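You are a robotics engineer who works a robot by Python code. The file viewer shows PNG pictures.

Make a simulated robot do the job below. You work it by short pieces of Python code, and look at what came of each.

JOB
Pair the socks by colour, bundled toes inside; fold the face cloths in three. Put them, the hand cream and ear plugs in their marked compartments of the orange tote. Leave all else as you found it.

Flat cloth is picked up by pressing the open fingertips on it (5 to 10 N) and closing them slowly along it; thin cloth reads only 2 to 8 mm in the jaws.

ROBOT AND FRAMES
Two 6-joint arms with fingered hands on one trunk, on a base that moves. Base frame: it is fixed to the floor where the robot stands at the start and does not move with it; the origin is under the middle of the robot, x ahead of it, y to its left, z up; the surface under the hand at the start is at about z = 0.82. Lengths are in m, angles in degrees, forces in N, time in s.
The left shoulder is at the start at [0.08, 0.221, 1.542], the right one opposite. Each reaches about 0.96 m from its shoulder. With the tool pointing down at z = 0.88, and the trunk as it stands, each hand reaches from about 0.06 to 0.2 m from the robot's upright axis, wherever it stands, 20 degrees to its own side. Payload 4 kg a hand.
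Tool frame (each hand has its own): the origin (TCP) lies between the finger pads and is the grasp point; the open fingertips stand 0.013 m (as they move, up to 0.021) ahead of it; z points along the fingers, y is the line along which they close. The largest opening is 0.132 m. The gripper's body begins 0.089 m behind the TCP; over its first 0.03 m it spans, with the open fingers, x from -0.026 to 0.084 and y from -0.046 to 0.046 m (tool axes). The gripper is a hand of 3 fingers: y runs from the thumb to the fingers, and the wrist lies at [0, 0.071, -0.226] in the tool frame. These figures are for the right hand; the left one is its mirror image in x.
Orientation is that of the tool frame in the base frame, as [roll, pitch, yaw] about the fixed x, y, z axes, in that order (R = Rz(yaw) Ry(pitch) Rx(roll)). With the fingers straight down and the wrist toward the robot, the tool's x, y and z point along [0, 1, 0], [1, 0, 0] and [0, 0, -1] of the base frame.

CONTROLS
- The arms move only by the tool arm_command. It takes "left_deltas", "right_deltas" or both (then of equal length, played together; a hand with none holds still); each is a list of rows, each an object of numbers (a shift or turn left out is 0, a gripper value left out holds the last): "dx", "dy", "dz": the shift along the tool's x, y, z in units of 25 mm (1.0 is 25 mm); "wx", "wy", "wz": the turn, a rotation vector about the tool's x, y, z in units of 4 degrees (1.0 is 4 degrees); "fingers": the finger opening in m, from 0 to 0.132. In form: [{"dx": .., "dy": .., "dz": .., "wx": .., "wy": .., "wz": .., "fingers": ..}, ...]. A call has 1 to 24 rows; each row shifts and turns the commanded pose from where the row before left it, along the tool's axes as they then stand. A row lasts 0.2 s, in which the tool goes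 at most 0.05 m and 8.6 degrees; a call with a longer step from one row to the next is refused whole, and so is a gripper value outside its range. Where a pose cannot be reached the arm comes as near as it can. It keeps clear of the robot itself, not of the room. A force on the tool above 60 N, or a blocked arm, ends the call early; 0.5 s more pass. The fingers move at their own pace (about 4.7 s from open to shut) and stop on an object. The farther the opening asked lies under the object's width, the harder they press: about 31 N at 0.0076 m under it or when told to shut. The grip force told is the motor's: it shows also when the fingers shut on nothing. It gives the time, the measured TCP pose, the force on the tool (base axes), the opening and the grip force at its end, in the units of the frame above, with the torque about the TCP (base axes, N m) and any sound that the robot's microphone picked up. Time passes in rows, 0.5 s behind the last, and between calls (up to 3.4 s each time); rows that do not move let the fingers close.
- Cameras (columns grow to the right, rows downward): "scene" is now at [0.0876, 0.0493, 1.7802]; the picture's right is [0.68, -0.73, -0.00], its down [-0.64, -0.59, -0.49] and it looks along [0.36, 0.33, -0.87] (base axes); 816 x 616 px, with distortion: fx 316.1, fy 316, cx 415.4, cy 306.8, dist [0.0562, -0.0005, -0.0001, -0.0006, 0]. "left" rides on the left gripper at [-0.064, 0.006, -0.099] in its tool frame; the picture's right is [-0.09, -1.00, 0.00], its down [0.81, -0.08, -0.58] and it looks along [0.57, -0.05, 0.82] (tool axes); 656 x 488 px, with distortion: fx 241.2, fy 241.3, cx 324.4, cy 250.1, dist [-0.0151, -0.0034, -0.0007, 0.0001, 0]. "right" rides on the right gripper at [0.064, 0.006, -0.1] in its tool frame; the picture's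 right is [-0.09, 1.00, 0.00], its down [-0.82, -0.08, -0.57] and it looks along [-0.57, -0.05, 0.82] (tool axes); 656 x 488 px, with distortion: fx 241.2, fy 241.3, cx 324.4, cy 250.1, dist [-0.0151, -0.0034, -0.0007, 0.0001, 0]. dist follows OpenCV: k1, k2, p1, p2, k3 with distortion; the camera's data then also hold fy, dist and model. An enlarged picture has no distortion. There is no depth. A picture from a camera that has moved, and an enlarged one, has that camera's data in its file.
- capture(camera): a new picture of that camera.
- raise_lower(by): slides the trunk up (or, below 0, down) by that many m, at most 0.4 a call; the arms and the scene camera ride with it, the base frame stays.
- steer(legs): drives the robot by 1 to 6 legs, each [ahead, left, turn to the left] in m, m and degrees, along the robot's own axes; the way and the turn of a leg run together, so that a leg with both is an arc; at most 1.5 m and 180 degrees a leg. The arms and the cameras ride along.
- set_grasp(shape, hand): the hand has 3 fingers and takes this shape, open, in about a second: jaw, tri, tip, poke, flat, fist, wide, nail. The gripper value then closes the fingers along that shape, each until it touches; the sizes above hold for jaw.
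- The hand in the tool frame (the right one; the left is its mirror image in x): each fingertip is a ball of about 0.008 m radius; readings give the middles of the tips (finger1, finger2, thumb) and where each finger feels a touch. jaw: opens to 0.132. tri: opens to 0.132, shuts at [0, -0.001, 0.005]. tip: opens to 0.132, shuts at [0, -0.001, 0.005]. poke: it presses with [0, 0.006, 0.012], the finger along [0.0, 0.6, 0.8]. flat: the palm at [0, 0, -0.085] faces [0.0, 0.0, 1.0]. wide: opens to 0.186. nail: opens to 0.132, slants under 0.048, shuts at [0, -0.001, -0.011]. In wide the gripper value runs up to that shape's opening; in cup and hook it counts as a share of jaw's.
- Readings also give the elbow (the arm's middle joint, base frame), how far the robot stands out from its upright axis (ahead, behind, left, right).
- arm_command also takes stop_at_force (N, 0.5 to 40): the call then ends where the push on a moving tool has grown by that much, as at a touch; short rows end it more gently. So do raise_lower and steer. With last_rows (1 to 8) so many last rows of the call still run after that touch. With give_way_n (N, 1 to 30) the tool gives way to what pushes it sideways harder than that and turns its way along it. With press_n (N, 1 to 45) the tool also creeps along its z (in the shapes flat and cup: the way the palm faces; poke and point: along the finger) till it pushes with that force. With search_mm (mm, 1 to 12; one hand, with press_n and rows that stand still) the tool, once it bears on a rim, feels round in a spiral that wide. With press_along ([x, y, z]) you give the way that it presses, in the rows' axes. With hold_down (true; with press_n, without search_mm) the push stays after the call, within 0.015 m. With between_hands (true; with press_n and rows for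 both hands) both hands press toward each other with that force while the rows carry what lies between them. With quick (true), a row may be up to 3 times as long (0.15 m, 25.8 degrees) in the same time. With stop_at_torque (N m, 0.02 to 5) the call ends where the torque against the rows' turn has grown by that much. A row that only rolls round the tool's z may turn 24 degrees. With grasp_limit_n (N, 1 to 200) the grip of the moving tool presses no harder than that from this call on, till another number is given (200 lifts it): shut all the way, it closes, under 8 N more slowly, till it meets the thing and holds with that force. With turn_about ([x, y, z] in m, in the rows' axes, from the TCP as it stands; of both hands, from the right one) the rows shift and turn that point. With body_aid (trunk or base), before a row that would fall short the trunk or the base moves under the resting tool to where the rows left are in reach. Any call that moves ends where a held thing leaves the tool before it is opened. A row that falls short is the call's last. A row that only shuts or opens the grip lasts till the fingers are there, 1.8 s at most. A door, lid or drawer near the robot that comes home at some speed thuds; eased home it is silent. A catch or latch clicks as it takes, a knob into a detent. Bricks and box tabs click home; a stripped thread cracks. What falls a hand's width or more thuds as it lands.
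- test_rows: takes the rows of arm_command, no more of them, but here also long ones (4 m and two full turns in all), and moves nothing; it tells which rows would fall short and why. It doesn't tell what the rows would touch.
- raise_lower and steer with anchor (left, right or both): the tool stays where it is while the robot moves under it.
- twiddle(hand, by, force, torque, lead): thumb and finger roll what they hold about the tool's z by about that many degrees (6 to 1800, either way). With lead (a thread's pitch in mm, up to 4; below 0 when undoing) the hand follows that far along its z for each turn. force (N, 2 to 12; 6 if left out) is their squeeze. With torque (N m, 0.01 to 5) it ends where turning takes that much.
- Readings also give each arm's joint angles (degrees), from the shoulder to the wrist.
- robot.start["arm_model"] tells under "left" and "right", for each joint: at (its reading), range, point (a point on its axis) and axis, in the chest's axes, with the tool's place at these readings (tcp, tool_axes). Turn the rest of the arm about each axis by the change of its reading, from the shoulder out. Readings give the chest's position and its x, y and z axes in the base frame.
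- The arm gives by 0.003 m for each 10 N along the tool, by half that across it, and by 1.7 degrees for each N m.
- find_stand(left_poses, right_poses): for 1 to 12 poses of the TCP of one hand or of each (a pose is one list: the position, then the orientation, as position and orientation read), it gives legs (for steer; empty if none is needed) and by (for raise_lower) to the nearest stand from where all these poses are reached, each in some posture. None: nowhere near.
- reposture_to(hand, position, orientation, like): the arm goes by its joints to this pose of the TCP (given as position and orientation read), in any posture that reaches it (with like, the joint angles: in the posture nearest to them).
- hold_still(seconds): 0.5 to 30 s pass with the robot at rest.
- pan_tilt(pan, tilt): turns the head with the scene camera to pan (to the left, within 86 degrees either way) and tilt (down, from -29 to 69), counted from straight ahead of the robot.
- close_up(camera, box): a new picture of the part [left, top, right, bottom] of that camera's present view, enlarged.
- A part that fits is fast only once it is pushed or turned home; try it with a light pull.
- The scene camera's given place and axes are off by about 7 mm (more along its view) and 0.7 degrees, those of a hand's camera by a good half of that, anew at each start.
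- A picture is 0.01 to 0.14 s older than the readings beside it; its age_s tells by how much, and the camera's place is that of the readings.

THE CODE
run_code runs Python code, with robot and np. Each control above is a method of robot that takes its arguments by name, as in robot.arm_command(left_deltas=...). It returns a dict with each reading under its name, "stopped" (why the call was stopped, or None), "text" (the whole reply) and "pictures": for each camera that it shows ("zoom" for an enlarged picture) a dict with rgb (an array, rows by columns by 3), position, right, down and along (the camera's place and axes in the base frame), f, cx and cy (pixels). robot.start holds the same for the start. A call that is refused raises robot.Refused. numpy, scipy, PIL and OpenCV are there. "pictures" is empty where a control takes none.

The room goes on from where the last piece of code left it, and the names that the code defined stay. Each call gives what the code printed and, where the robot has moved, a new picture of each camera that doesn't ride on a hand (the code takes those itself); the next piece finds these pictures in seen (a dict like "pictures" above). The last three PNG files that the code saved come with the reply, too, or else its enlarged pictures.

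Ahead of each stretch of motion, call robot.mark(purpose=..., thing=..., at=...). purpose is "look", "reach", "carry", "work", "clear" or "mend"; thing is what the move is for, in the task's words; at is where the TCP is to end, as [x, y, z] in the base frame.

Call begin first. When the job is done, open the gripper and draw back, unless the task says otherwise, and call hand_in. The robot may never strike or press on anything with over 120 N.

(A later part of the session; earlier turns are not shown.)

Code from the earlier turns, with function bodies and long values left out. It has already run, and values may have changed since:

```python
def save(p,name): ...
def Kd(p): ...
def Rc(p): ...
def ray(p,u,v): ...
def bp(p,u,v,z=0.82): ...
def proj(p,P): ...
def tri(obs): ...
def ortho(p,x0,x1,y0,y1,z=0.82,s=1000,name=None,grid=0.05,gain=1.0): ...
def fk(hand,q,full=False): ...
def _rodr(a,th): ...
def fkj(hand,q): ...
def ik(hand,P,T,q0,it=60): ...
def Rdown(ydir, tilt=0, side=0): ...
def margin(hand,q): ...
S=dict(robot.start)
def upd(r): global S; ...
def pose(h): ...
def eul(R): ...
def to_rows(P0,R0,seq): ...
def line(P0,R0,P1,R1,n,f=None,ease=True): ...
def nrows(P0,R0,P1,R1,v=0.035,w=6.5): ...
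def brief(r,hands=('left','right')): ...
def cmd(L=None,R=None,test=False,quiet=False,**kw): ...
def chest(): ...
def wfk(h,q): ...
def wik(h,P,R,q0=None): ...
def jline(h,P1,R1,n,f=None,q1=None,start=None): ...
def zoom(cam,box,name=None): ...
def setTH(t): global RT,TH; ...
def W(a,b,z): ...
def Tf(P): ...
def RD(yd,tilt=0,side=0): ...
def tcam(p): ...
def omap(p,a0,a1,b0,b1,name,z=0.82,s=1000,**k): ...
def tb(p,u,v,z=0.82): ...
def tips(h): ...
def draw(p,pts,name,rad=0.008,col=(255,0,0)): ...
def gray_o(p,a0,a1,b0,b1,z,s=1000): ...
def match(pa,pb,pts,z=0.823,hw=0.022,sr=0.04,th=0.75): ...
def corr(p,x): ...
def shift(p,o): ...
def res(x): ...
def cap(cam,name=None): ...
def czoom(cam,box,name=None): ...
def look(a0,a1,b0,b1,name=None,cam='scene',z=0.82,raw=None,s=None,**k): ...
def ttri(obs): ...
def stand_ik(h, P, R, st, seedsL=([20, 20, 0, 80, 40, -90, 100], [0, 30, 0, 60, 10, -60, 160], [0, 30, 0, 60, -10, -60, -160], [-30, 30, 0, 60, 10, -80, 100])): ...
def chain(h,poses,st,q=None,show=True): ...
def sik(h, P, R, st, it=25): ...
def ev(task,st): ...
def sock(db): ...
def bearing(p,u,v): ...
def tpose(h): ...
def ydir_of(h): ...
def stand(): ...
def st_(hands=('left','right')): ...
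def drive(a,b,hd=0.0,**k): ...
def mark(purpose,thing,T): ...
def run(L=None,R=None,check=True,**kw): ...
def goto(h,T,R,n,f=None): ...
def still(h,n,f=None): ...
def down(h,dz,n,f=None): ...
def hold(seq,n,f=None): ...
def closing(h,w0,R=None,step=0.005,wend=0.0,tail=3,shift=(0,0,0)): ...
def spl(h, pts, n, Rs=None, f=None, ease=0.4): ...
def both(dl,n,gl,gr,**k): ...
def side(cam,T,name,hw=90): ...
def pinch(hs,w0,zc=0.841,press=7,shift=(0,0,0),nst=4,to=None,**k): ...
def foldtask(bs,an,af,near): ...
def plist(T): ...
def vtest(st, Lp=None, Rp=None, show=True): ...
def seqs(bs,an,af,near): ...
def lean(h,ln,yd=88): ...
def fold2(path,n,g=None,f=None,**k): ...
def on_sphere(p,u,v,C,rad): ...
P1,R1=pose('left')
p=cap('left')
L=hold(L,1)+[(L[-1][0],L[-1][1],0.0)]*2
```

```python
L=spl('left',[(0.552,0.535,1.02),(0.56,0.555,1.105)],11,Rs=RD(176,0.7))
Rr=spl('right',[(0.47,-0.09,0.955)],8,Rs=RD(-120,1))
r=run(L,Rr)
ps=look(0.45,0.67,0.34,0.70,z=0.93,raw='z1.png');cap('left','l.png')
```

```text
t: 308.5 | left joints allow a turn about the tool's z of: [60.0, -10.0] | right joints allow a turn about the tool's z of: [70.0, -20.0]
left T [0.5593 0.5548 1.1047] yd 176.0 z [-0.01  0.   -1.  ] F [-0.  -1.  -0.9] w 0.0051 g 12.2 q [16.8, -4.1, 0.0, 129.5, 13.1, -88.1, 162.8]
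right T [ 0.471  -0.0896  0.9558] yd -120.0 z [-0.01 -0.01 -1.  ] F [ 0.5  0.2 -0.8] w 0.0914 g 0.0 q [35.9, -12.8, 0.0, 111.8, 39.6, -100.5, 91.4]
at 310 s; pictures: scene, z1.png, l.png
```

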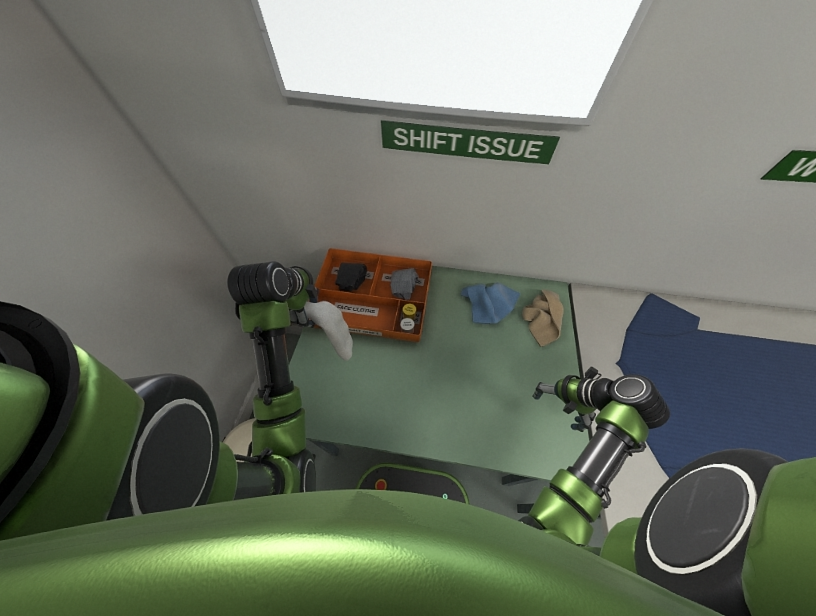

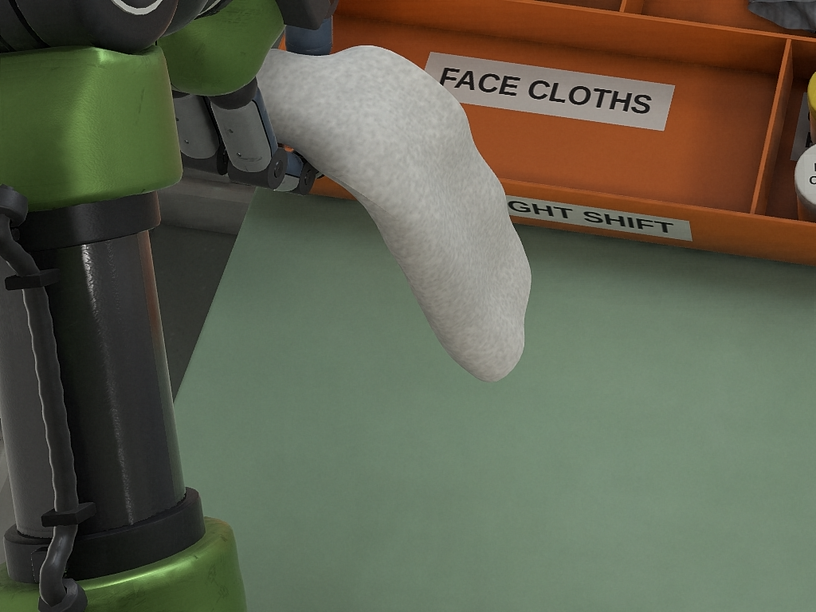

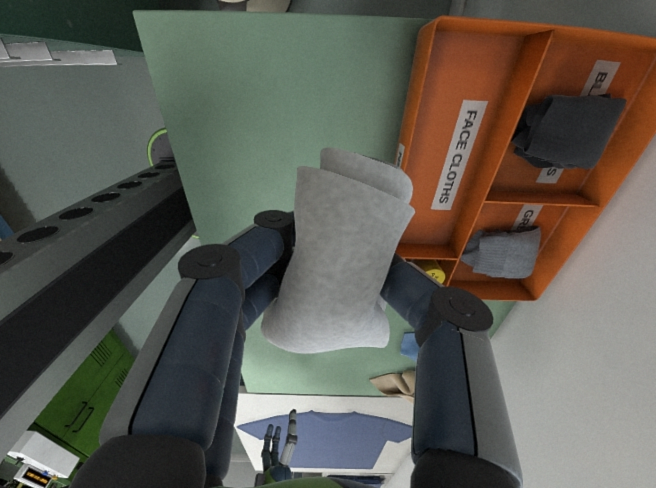

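```python
psA=ps;HA=pose('left')
print(on_sphere(ps,492,378,tpose('left')[0]+np.array([0,0,0.01]),0.215))
drive(0.25,0.125)
st_()
T=tpose('left')[0]
psB=look(T[0]-0.1,T[0]+0.1,T[1]-0.18,T[1]+0.1,z=0.95,raw='z1.png')
pr=cap('right','r.png')
```

```text
[array([0.425, 0.412, 1.203]), array([0.532, 0.49 , 0.912])]
drive None (np.float64(0.2468), np.float64(0.1293), 0.1, 1.5416)
left T [0.6937 0.434  1.1057] yd 175.8 z [-0.01  0.   -1.  ] F [-0.1 -1.3 -0.9] w 0.0051 g 12.1 q [17.0, -4.1, 0.0, 129.6, 13.4, -88.1, 162.7]
right T [ 0.6029 -0.2104  0.9562] yd -120.1 z [-0.01 -0.01 -1.  ] F [-0.2  0.1 -0.7] w 0.0914 g 0.1 q [36.0, -12.9, 0.0, 111.8, 39.6, -100.6, 91.3]
at 313 s; pictures: scene, z1.png, r.png
```

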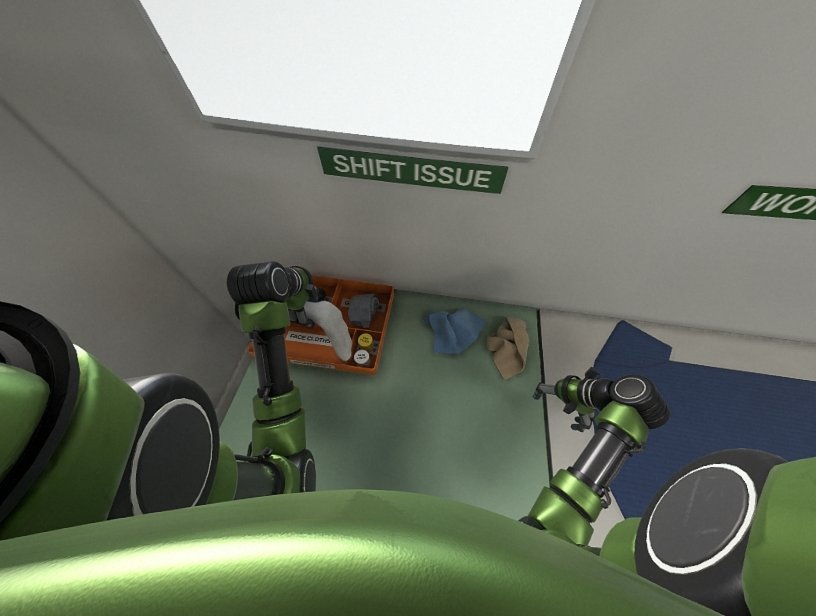

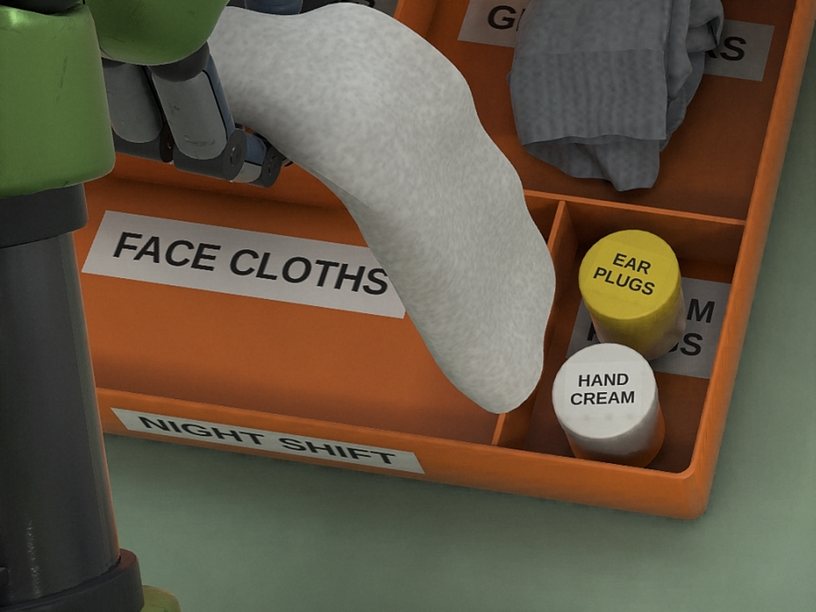

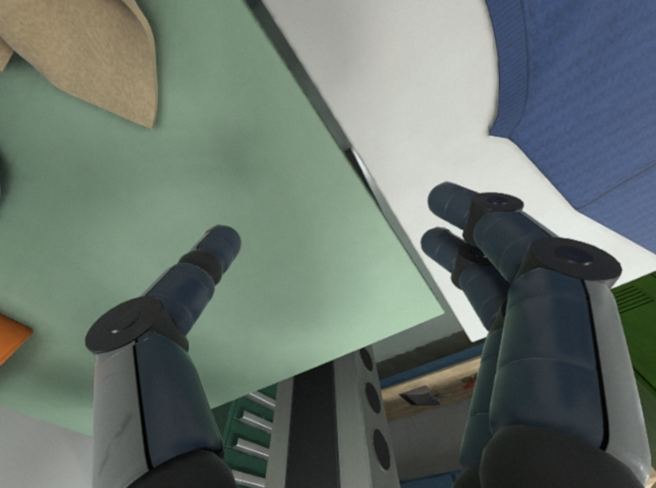

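```python
r=run(spl('left',[(0.712,0.465,1.095),(0.716,0.472,1.035)],9,Rs=RD(183,0.7)))
ps=look(0.65,0.82,0.34,0.58,z=0.85,raw='z1.png');cap('left','l.png')
```

```text
t: 316.0 | left joints allow a turn about the tool's z of: [80.0, 0.0]
left T [0.7169 0.4712 1.0346] yd -177.2 z [-0.01 -0.   -1.  ] F [-0.5 -1.  -1.3] w 0.0051 g 11.8 q [20.6, -3.9, 0.0, 116.6, 11.8, -75.0, 162.9]
at 317 s; pictures: scene, z1.png, l.png
```

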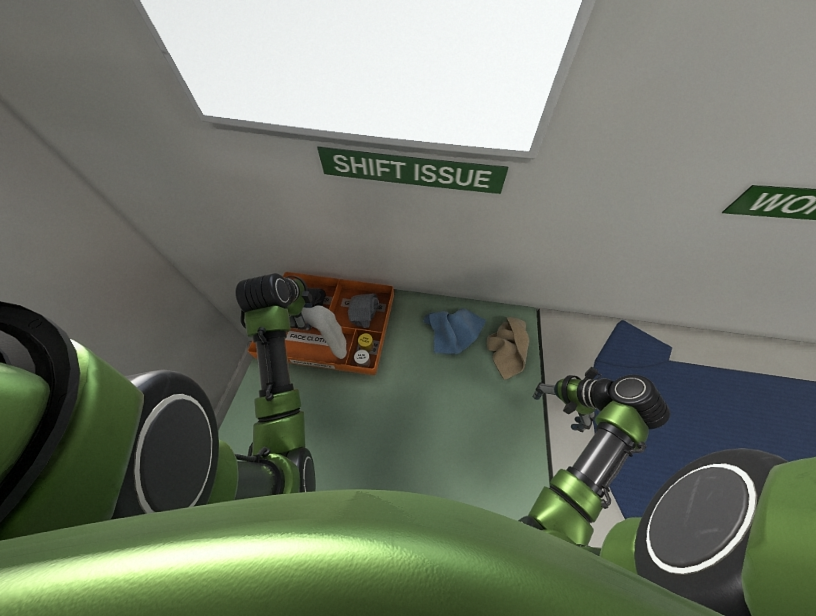

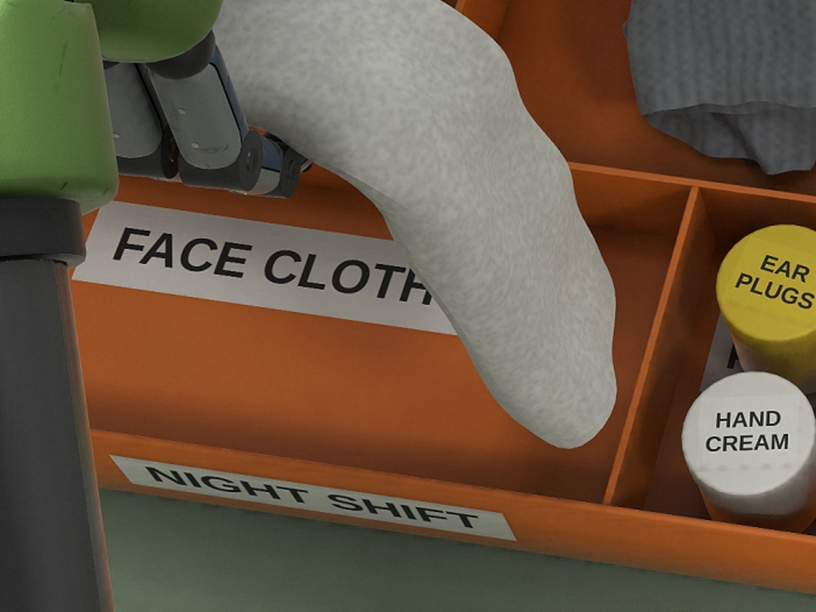

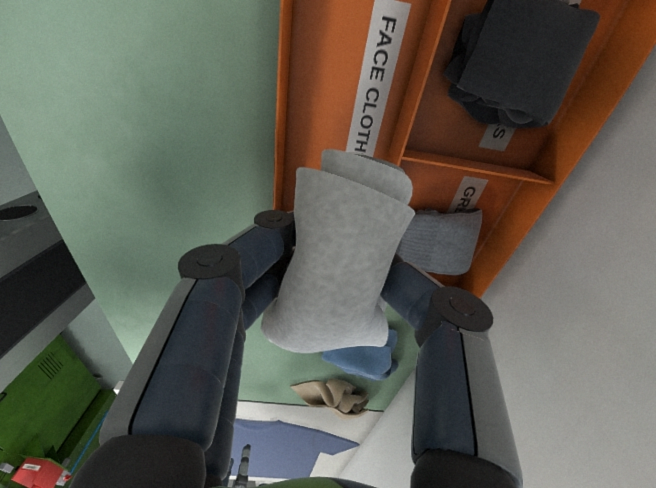

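```python
print(tb(ps,568,445,0.84),tb(ps,612,310,0.85))
r=run(spl('left',[(0.717,0.466,1.018),(0.719,0.495,1.006),(0.721,0.53,0.985),(0.723,0.565,0.952)],11,Rs=RD(183,0.7)))
ps=look(0.65,0.82,0.34,0.70,z=0.85,raw='z1.png')
```

```text
[0.6980436  0.40554688 0.84      ] [0.74719563 0.40064888 0.85      ]
t: 319.8 | left joints allow a turn about the tool's z of: [90.0, -20.0]
left T [0.7224 0.5657 0.9521] yd -176.8 z [-0.02  0.   -1.  ] F [-0.2 -1.4 -0.5] w 0.0051 g 11.4 q [33.1, 1.3, 0.0, 97.0, 20.4, -64.5, 146.6]
at 320 s; pictures: scene, z1.png
```

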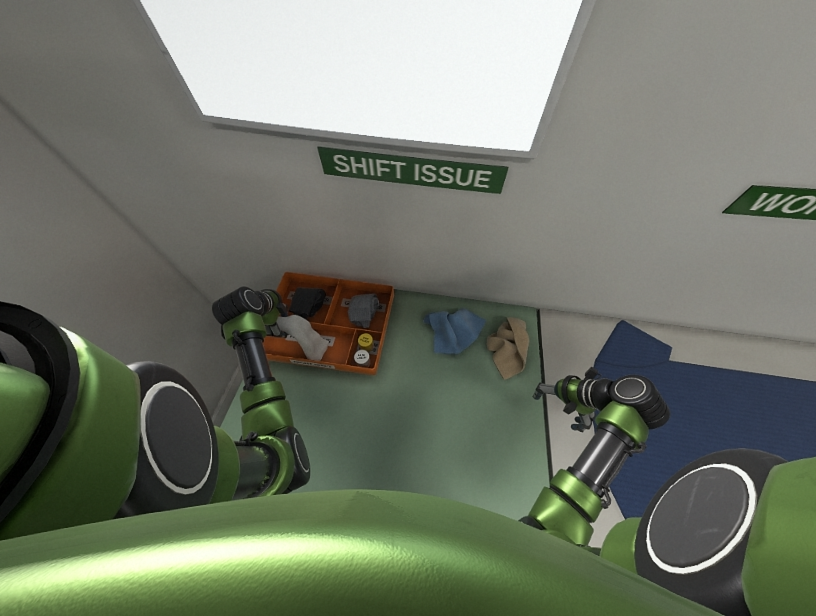

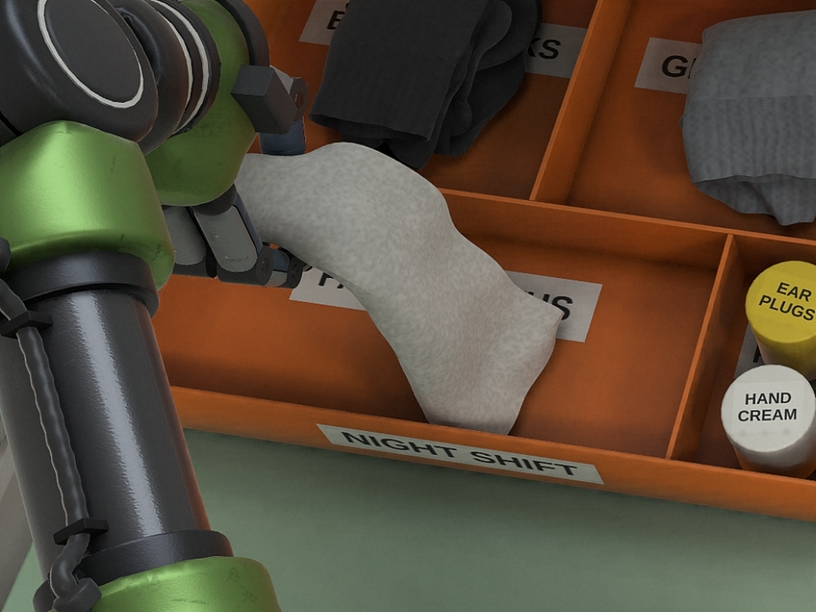

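```python
print(tb(ps,560,315,0.835),tb(ps,512,430,0.835))
mark('mend','pale face cloth',(0.727,0.62,0.866))
r=run(spl('left',[(0.722,0.53,1.005),(0.72,0.485,1.032),(0.719,0.458,1.026)],10))
ps=look(0.65,0.82,0.34,0.70,z=0.85,raw='z0.png')
mark('carry','pale face cloth',(0.727,0.62,0.866))
r=run(spl('left',[(0.72,0.461,1.012),(0.721,0.478,0.997),(0.724,0.535,0.94)],9))
ps=look(0.65,0.82,0.34,0.70,z=0.85,raw='z1.png')
```

```text
[0.7486579  0.46290975 0.835     ] [0.68369542 0.46874074 0.835     ]
t: 322.6 | left joints allow a turn about the tool's z of: [80.0, 0.0]
left T [0.7184 0.4573 1.0266] yd -176.9 z [-0.02  0.01 -1.  ] F [-0.1 -0.9 -0.7] w 0.0051 g 11.3 q [17.9, -4.7, 0.0, 116.0, 9.5, -73.3, 165.3]
t: 325.6 | left joints allow a turn about the tool's z of: [90.0, -10.0]
left T [0.7241 0.5355 0.9389] yd -176.8 z [-0.02  0.   -1.  ] F [ 0.1 -0.9 -0.5] w 0.0051 g 12.1 q [29.1, -0.9, 0.0, 97.2, 18.3, -61.4, 150.1]
at 326 s; pictures: scene, z0.png, z1.png
```

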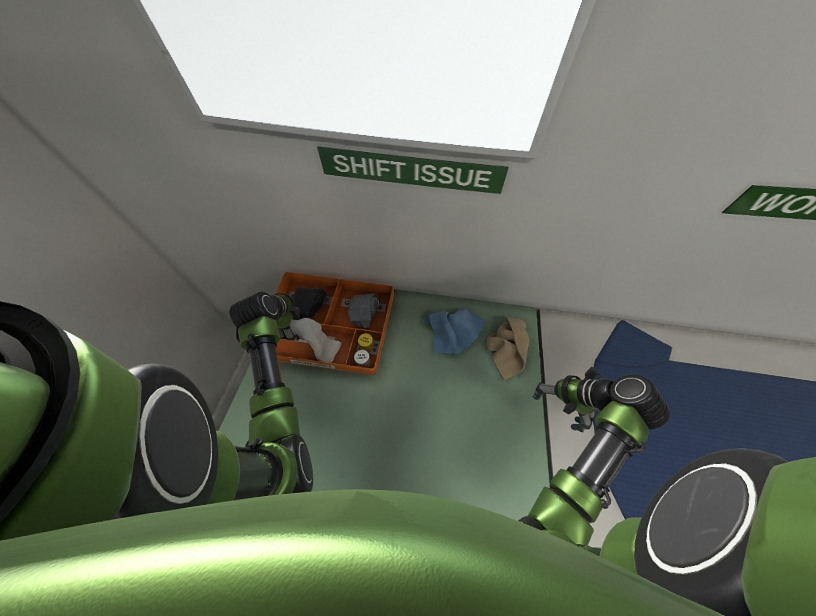

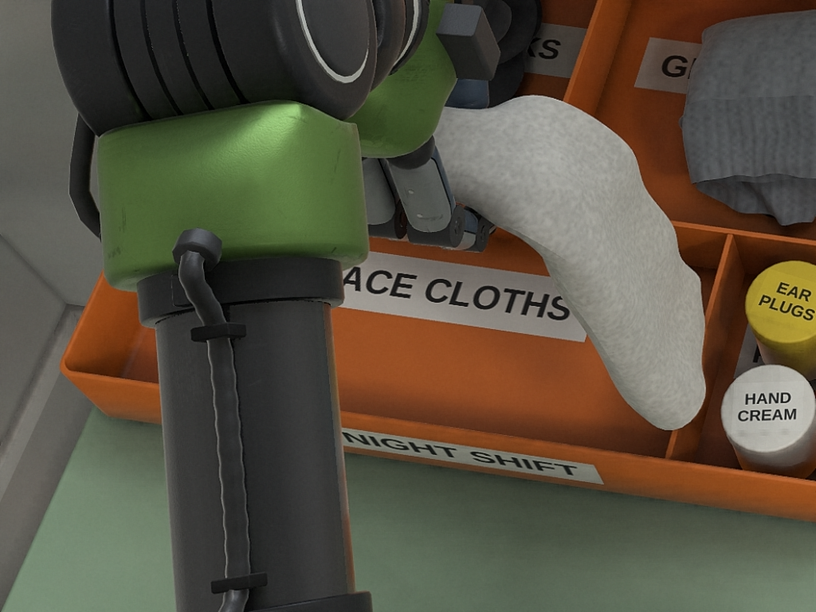

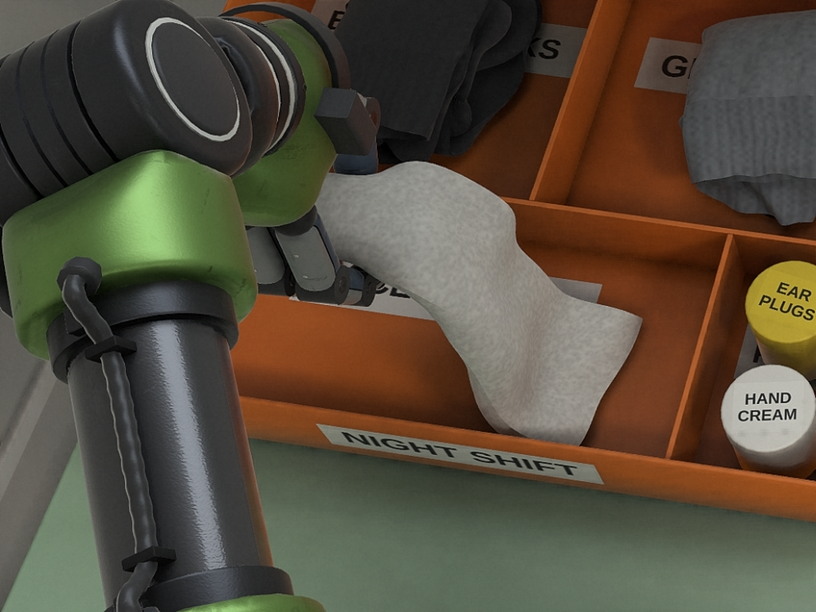

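```python
print(tb(ps,642,318,0.833),tb(ps,583,442,0.833))
r=run(spl('left',[(0.727,0.585,0.895),(0.729,0.615,0.868),(0.729,0.613,0.86)],10,Rs=RD(184,0.7)))
ps=look(0.65,0.82,0.34,0.70,z=0.85,raw='z1.png');cap('left','l.png');print(S.get('left_touch'))
```

```text
[0.75406299 0.42115437 0.833     ] [0.68335516 0.43247041 0.833     ]
t: 328.5 | left joints allow a turn about the tool's z of: [320.0, -20.0]
left T [0.7301 0.6123 0.8605] yd -176.1 z [-0.01  0.   -1.  ] F [ 0.1 -0.9 -0.5] w 0.0051 g 11.9 q [37.8, 8.1, 0.0, 73.4, 27.2, -50.6, 134.3]
[None, None, [0.0013, -0.0199, 0.0149]]
at 328 s; pictures: scene, z1.png, l.png
```

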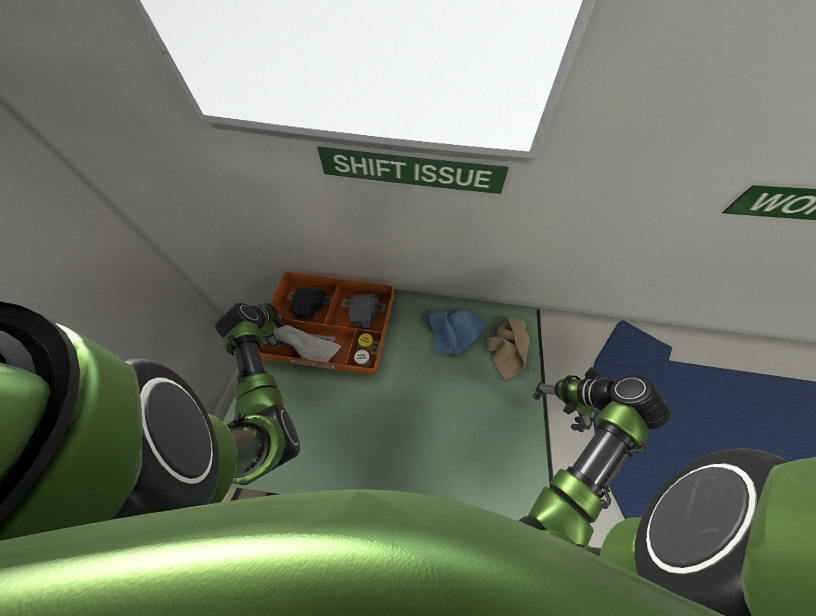

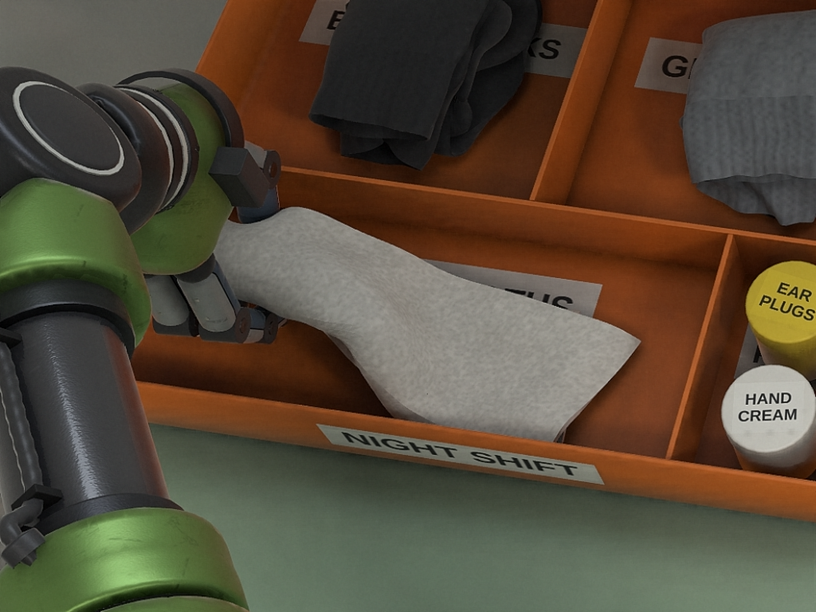

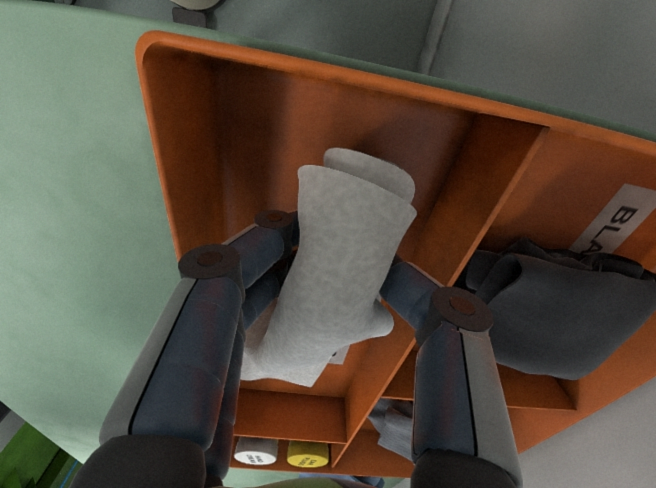

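```python
mark('clear','pale face cloth',(0.733,0.61,0.92))
P1,R1=pose('left')
L=[(P1+W(0.0,-0.002,0.002),R1,0.03)]+line(P1+W(0,-0.002,0.002),R1,W(0.733,0.608,0.877),R1,9,0.075,ease=False)
r=run(L,grasp_limit_n=200)
cap('left','l0.png')
r=run(spl('left',[(0.733,0.608,0.915)],4,f=0.085))
ps=look(0.65,0.82,0.34,0.70,z=0.85,raw='z1.png');cap('left','l.png')
```

```text
t: 330.8 | left joints allow a turn about the tool's z of: [320.0, -20.0]
left T [0.7329 0.6081 0.8767] yd -176.0 z [-0.01  0.   -1.  ] F [-0.1 -1.3 -0.8] w 0.0742 g 0.0 q [37.1, 7.3, 0.0, 77.1, 25.8, -52.8, 136.8]
t: 332.0 | left joints allow a turn about the tool's z of: [110.0, -20.0]
left T [0.7323 0.6082 0.9144] yd -176.0 z [-0.01  0.   -1.  ] F [-0.5 -1.  -0.7] w 0.0832 g 0.0 q [37.1, 6.4, 0.0, 84.7, 23.9, -58.8, 140.1]
at 332 s; pictures: scene, l0.png, z1.png, l.png
```

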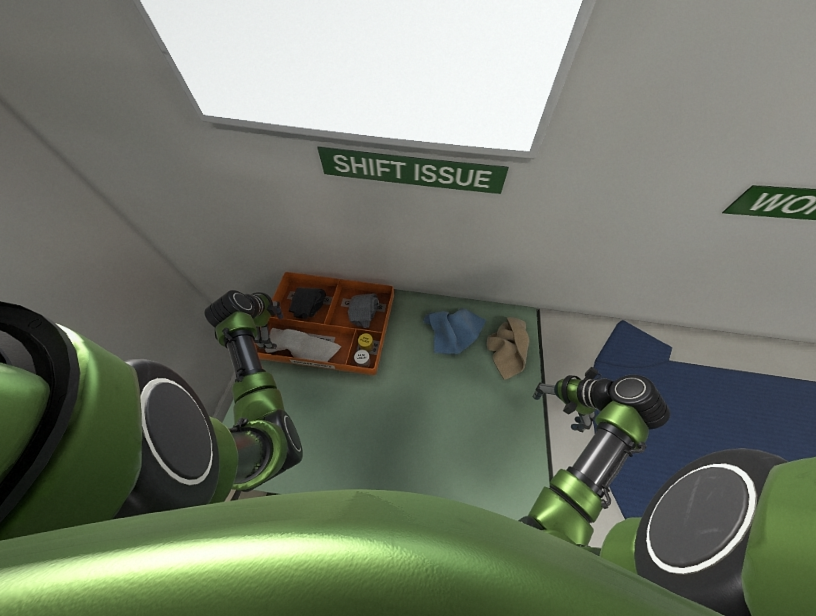

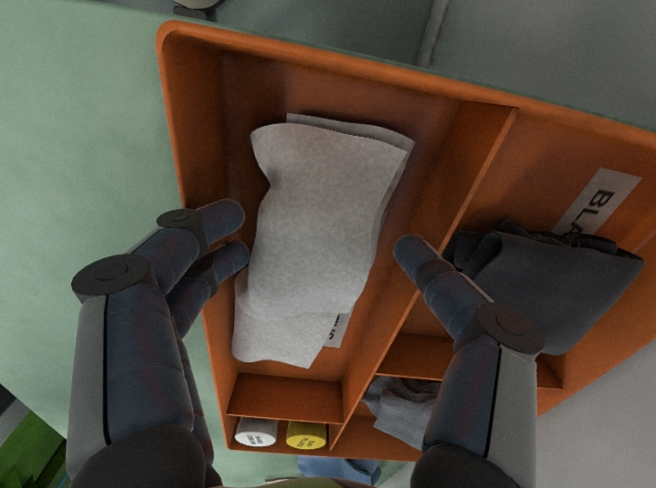

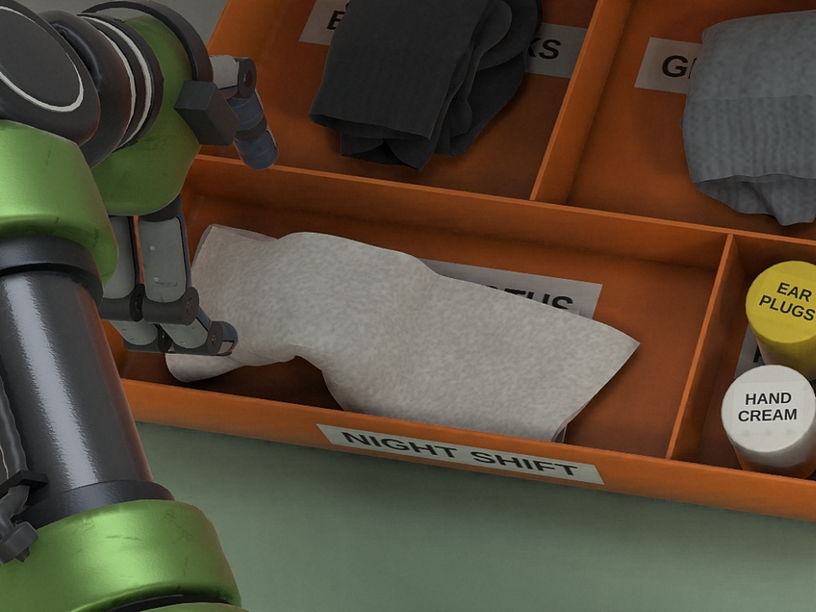

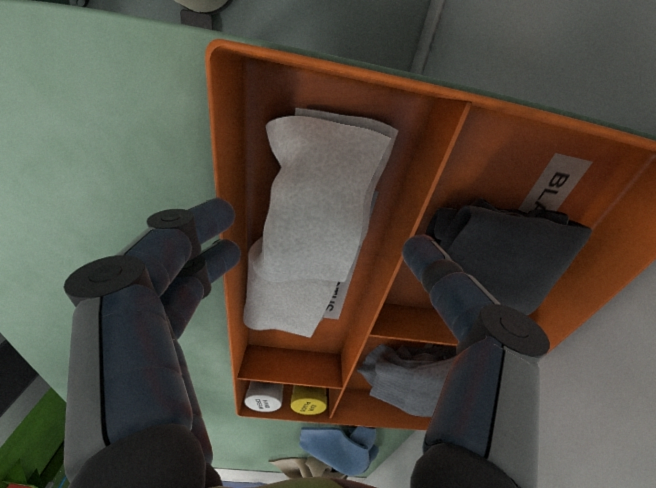

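```python
mark('work','pale face cloth',(0.732,0.585,0.85))
L=spl('left',[(0.732,0.595,0.915),(0.732,0.585,0.885)],14,Rs=[RD(125,0.7),RD(95,0.7)],f=0.03)
r=run(L)
cap('left','l0.png')
P1,R1=pose('left')
L=line(P1,R1,W(0.732,0.585,0.856),R1,7,0.065,ease=False)
L=hold(L,3)+[(L[-1][0],R1,0.09)]
r=run(L,press_n=2.5)
ps=look(0.65,0.82,0.34,0.70,z=0.85,raw='z1.png');cap('left','l.png')
```

```text
Traceback (most recent call last):
  File "code105", line 4, in <module>
    r=run(L)
  File "code18", line 24, in run
    r=cmd(L,R,quiet=True,**kw)
  File "code6", line 40, in cmd
    r=upd(robot.arm_command(**a,**kw))
          ~~~~~~~~~~~~~~~~~^^^^^^^^^^
Refused: row 1 steps farther than a row can; nothing moved
at 332 s; pictures: scene
```

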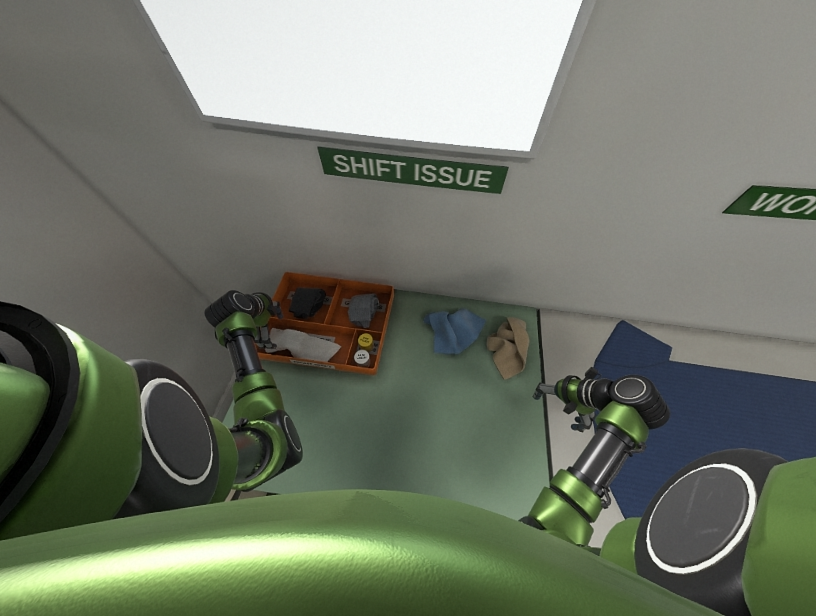

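```python
L=spl('left',[(0.732,0.595,0.912),(0.732,0.585,0.885)],14,Rs=RD(100,0.7),f=0.03,ease=0.2)
r=run(L)
cap('left','l0.png')
P1,R1=pose('left')
L=line(P1,R1,W(0.732,0.585,0.856),R1,7,0.06,ease=False)
L=hold(L,3)+[(L[-1][0],R1,0.085)]
r=run(L,press_n=2.5)
ps=look(0.65,0.82,0.34,0.70,z=0.85,raw='z1.png');cap('left','l.png')
```

```text
t: 335.3 | left joints allow a turn about the tool's z of: [240.0, -100.0]
left T [0.7327 0.5849 0.8853] yd 100.0 z [ 0.    0.01 -1.  ] F [ 0.  -0.3 -0.9] w 0.0298 g 0.0 q [37.8, 19.9, 0.0, 61.3, 34.9, -100.0, 62.3]
t: 338.9 | left_mean force: [-0.31, -0.39, 1.91] | right_mean force: [-0.29, -0.01, -0.22] | left joints allow a turn about the tool's z of: [240.0, -100.0]
left T [0.732  0.5854 0.8477] yd 100.1 z [ 0.    0.01 -1.  ] F [-0.8  1.   1.5] w 0.031 g 4.2 q [37.8, 22.6, 0.0, 50.6, 34.3, -93.4, 57.8]
at 339 s; pictures: scene, l0.png, z1.png, l.png
```

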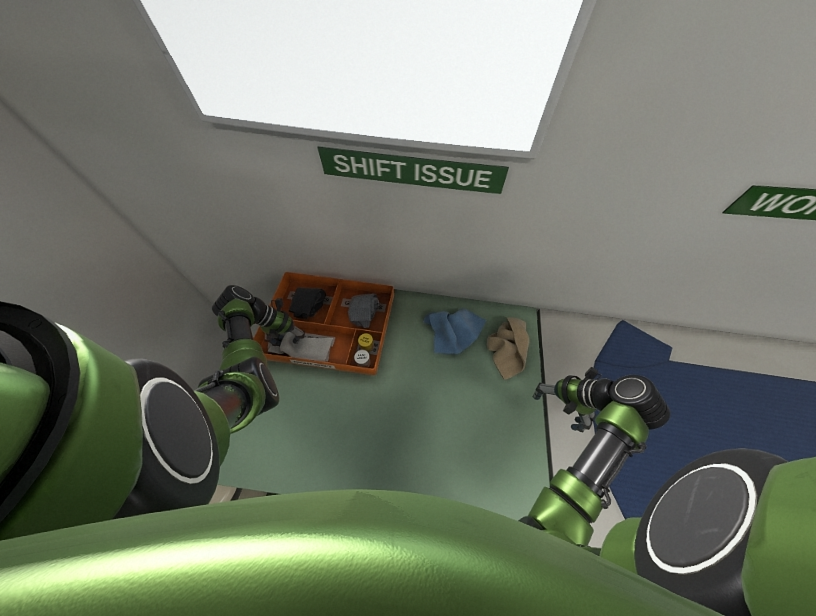

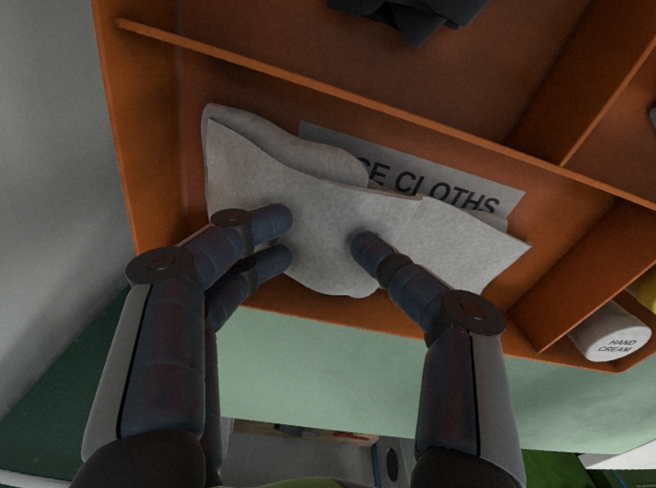

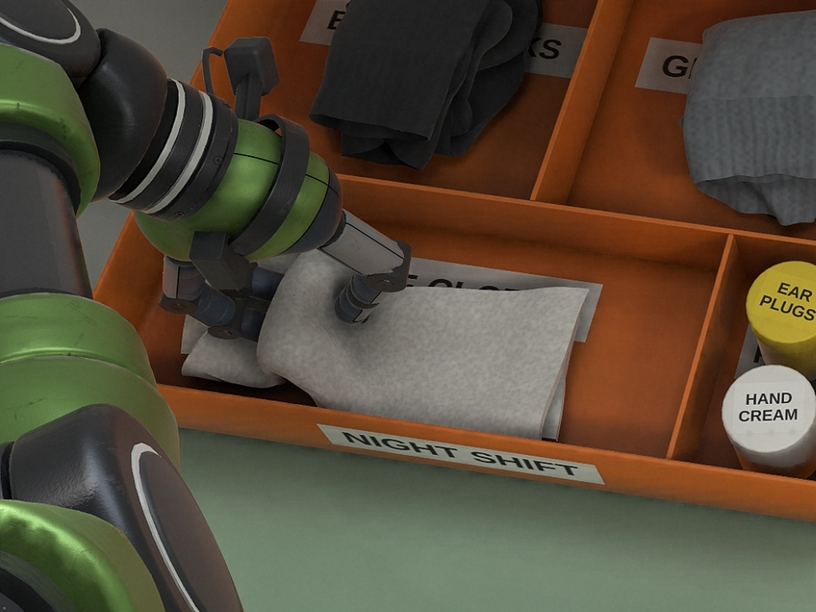

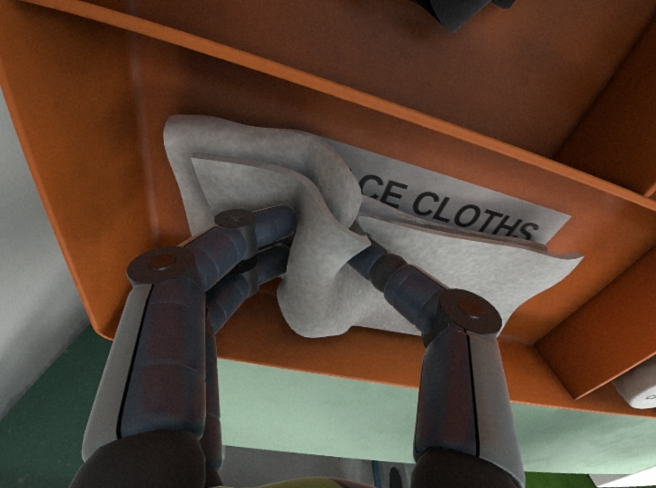

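```python
print(r['text']);print(to_rows(P1,R1,L))
```

```text
t: 338.9
left_position: [0.5686, 0.7451, 0.8477]
left_orientation: [179.5, 0.2, -155.9]
left_wrist_force: [-1.0, 0.8, 1.5]
left_mean force: [-0.31, -0.39, 1.91]
left_torque: [0.11, -0.13, 0.07]
left_width: 0.031
left_grasp_force: 4.2
left_shape: jaw
left_fingertips: [[-0.0124, 0.0201, 0.0029], [0.0128, 0.0214, 0.0034], [-0.0004, -0.0183, 0.0005]]
left_joint angles: [37.8, 22.6, 0.0, 50.6, 34.3, -93.4, 57.8]
left_elbow: [0.344, 0.557, 1.21]
right_position: [0.6368, -0.0579, 0.956]
right_orientation: [179.0, 0.1, -16.1]
right_wrist_force: [-0.1, -0.1, 0.2]
right_mean force: [-0.29, -0.01, -0.22]
right_torque: [0.02, -0.02, -0.01]
right_width: 0.0914
right_grasp_force: 0.0
right_shape: jaw
right_fingertips: [[0.0123, 0.053, 0.0054], [-0.0115, 0.0527, 0.0067], [0.0004, -0.0546, 0.0044]]
right_joint angles: [36.0, -12.9, 0.0, 111.8, 39.6, -100.6, 91.3]
right_elbow: [0.298, 0.005, 1.168]
left joints allow a turn about the tool's z of: [240.0, -100.0]
trunk travel left (down, up): [-0.794, 0.046]
robot x, y, heading: [0.2081, 0.1853, 14.1]
stands out: [0.57, 0.29, 0.59, 0.46]
chest position: [0.2121, 0.1833, 1.5416]
chest axes: [[0.9695, 0.2451, -0.0016], [-0.2451, 0.9695, -0.0006], [0.0014, 0.001, 1.0]]
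head pan, tilt: [8.0, 58.1]
[{'dx': 0.004280276288837182, 'dy': -0.00037952149691444667, 'dz': 0.1674177132691395, 'wx': 0.0, 'wy': 0.0, 'wz': 0.0, 'fingers': 0.06}, {'dx': 0.004280276288837166, 'dy': -0.0003795214969144079, 'dz': 0.16741771326913507, 'wx': 0.0, 'wy': 0.0, 'wz': 0.0, 'fingers': 0.06}, {'dx': 0.004280276288837182, 'dy': -0.00037952149691444667, 'dz': 0.1674177132691395, 'wx': 0.0, 'wy': 0.0, 'wz': 0.0, 'fingers': 0.06}, {'dx': 0.004280276288837166, 'dy': -0.0003795214969144079, 'dz': 0.16741771326913507, 'wx': 0.0, 'wy': 0.0, 'wz': 0.0, 'fingers': 0.06}, {'dx': 0.004280276288837182, 'dy': -0.00037952149691444667, 'dz': 0.1674177132691395, 'wx': 0.0, 'wy': 0.0, 'wz': 0.0, 'fingers': 0.06}, {'dx': 0.004280276288837166, 'dy': -0.0003795214969144079, 'dz': 0.16741771326913507, 'wx': 0.0, 'wy': 0.0, 'wz': 0.0, 'fingers': 0.06}, {'dx': 0.004280276288837182, 'dy': -0.00037952149691444667, 'dz': 0.1674177132691395, 'wx': 0.0, 'wy': 0.0, 'wz': 0.0, 'fingers': 0.06}, {'dx': 0.0, 'dy': 0.0, 'dz': 0.0, 'wx': 0.0, 'wy': 0.0, 'wz': 0.0}, {'dx': 0.0, 'dy': 0.0, 'dz': 0.0, 'wx': 0.0, 'wy': 0.0, 'wz': 0.0}, {'dx': 0.0, 'dy': 0.0, 'dz': 0.0, 'wx': 0.0, 'wy': 0.0, 'wz': 0.0}, {'dx': 0.0, 'dy': 0.0, 'dz': 0.0, 'wx': 0.0, 'wy': 0.0, 'wz': 0.0, 'fingers': 0.085}]
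at 339 s; pictures: none, as the robot has not moved
```

```python
mark('mend','pale face cloth',(0.73,0.568,0.85))
P1,R1=pose('left')
L=line(P1,R1,P1+W(0,-0.014,0.0005),R1,12,0.10,ease=False)
r=run(L)
ps=look(0.65,0.82,0.34,0.70,z=0.85,raw='z1.png');cap('left','l.png')
```

```text
t: 342.1 | left joints allow a turn about the tool's z of: [240.0, -100.0]
left T [0.7323 0.5721 0.8487] yd 100.1 z [ 0.    0.01 -1.  ] F [-0.4  1.3  0.2] w 0.0504 g 1.0 q [36.6, 20.8, 0.0, 53.6, 34.8, -93.7, 59.4]
at 342 s; pictures: scene, z1.png, l.png
```

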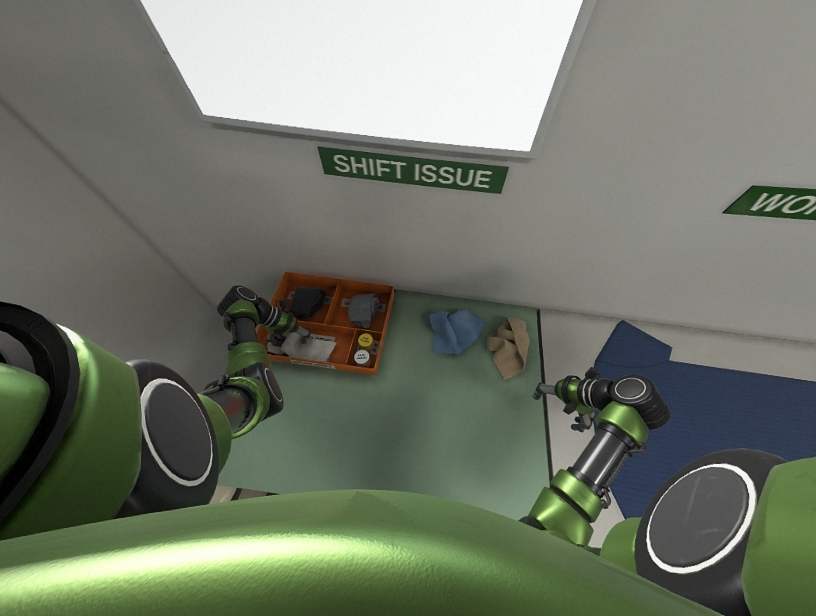

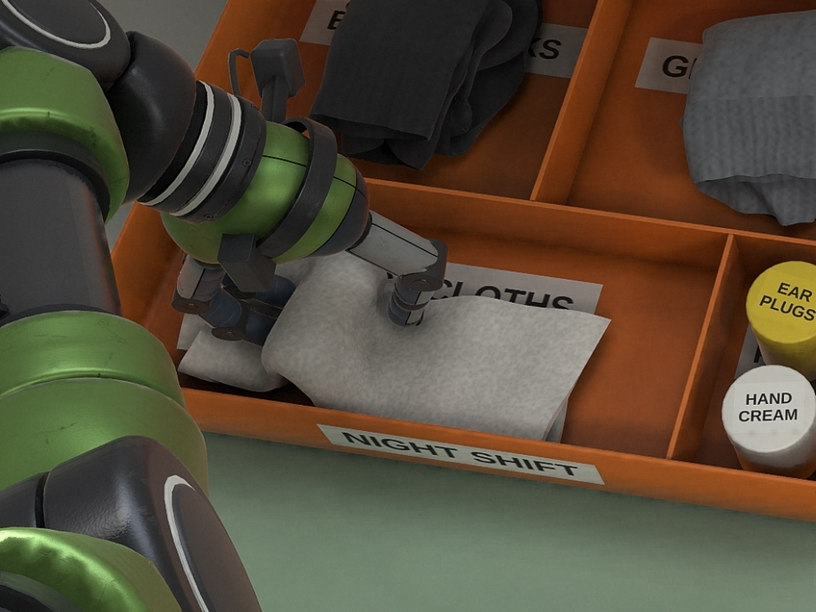

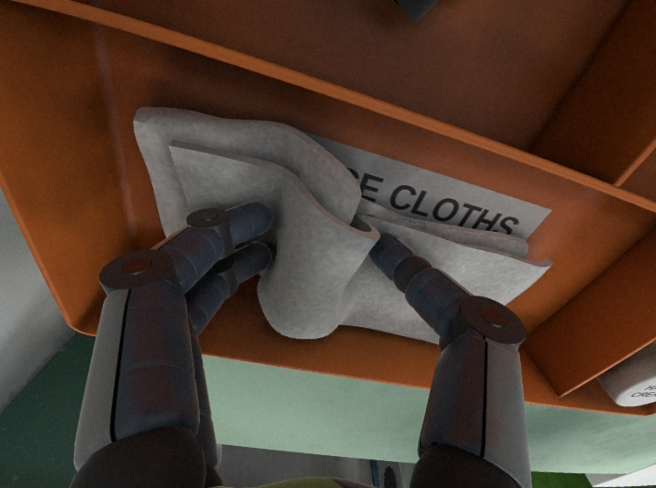

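```python
print(tpose('left'), tpose('right'), st_())
print(tips('left'))
p=look(0.6,1.0,0.25,0.72,name='o.png',z=0.835,raw='raw.png')
pl=cap('left','l.png')
```

```text
left T [0.7323 0.5721 0.8487] yd 100.1 z [ 0.    0.01 -1.  ] F [-0.4  1.3  0.2] w 0.0504 g 1.0 q [36.6, 20.8, 0.0, 53.6, 34.8, -93.7, 59.4]
right T [ 0.6038 -0.2102  0.956 ] yd -120.1 z [-0.01 -0.01 -1.  ] F [-0.5  0.2 -0.1] w 0.0914 g 0.0 q [36.0, -12.9, 0.0, 111.8, 39.6, -100.6, 91.3]
(array([0.73226559, 0.57214404, 0.8487    ]), array([[-0.98449718, -0.17539004,  0.00190608],
       [-0.17536566,  0.98446035,  0.00920342],
       [-0.00349065,  0.00872648, -0.99995583]])) (array([ 0.60378001, -0.21021179,  0.956     ]), array([[ 0.8651501 , -0.501408  , -0.01026231],
       [-0.50150997, -0.86503493, -0.01422381],
       [-0.00174533,  0.01745238, -0.99984617]])) None
[[0.56956736 0.76713984 0.84462796]
 [0.54803165 0.75871622 0.84405695]
 [0.58581688 0.70264149 0.84561616]]
at 342 s; pictures: raw.png, o.png, l.png
```

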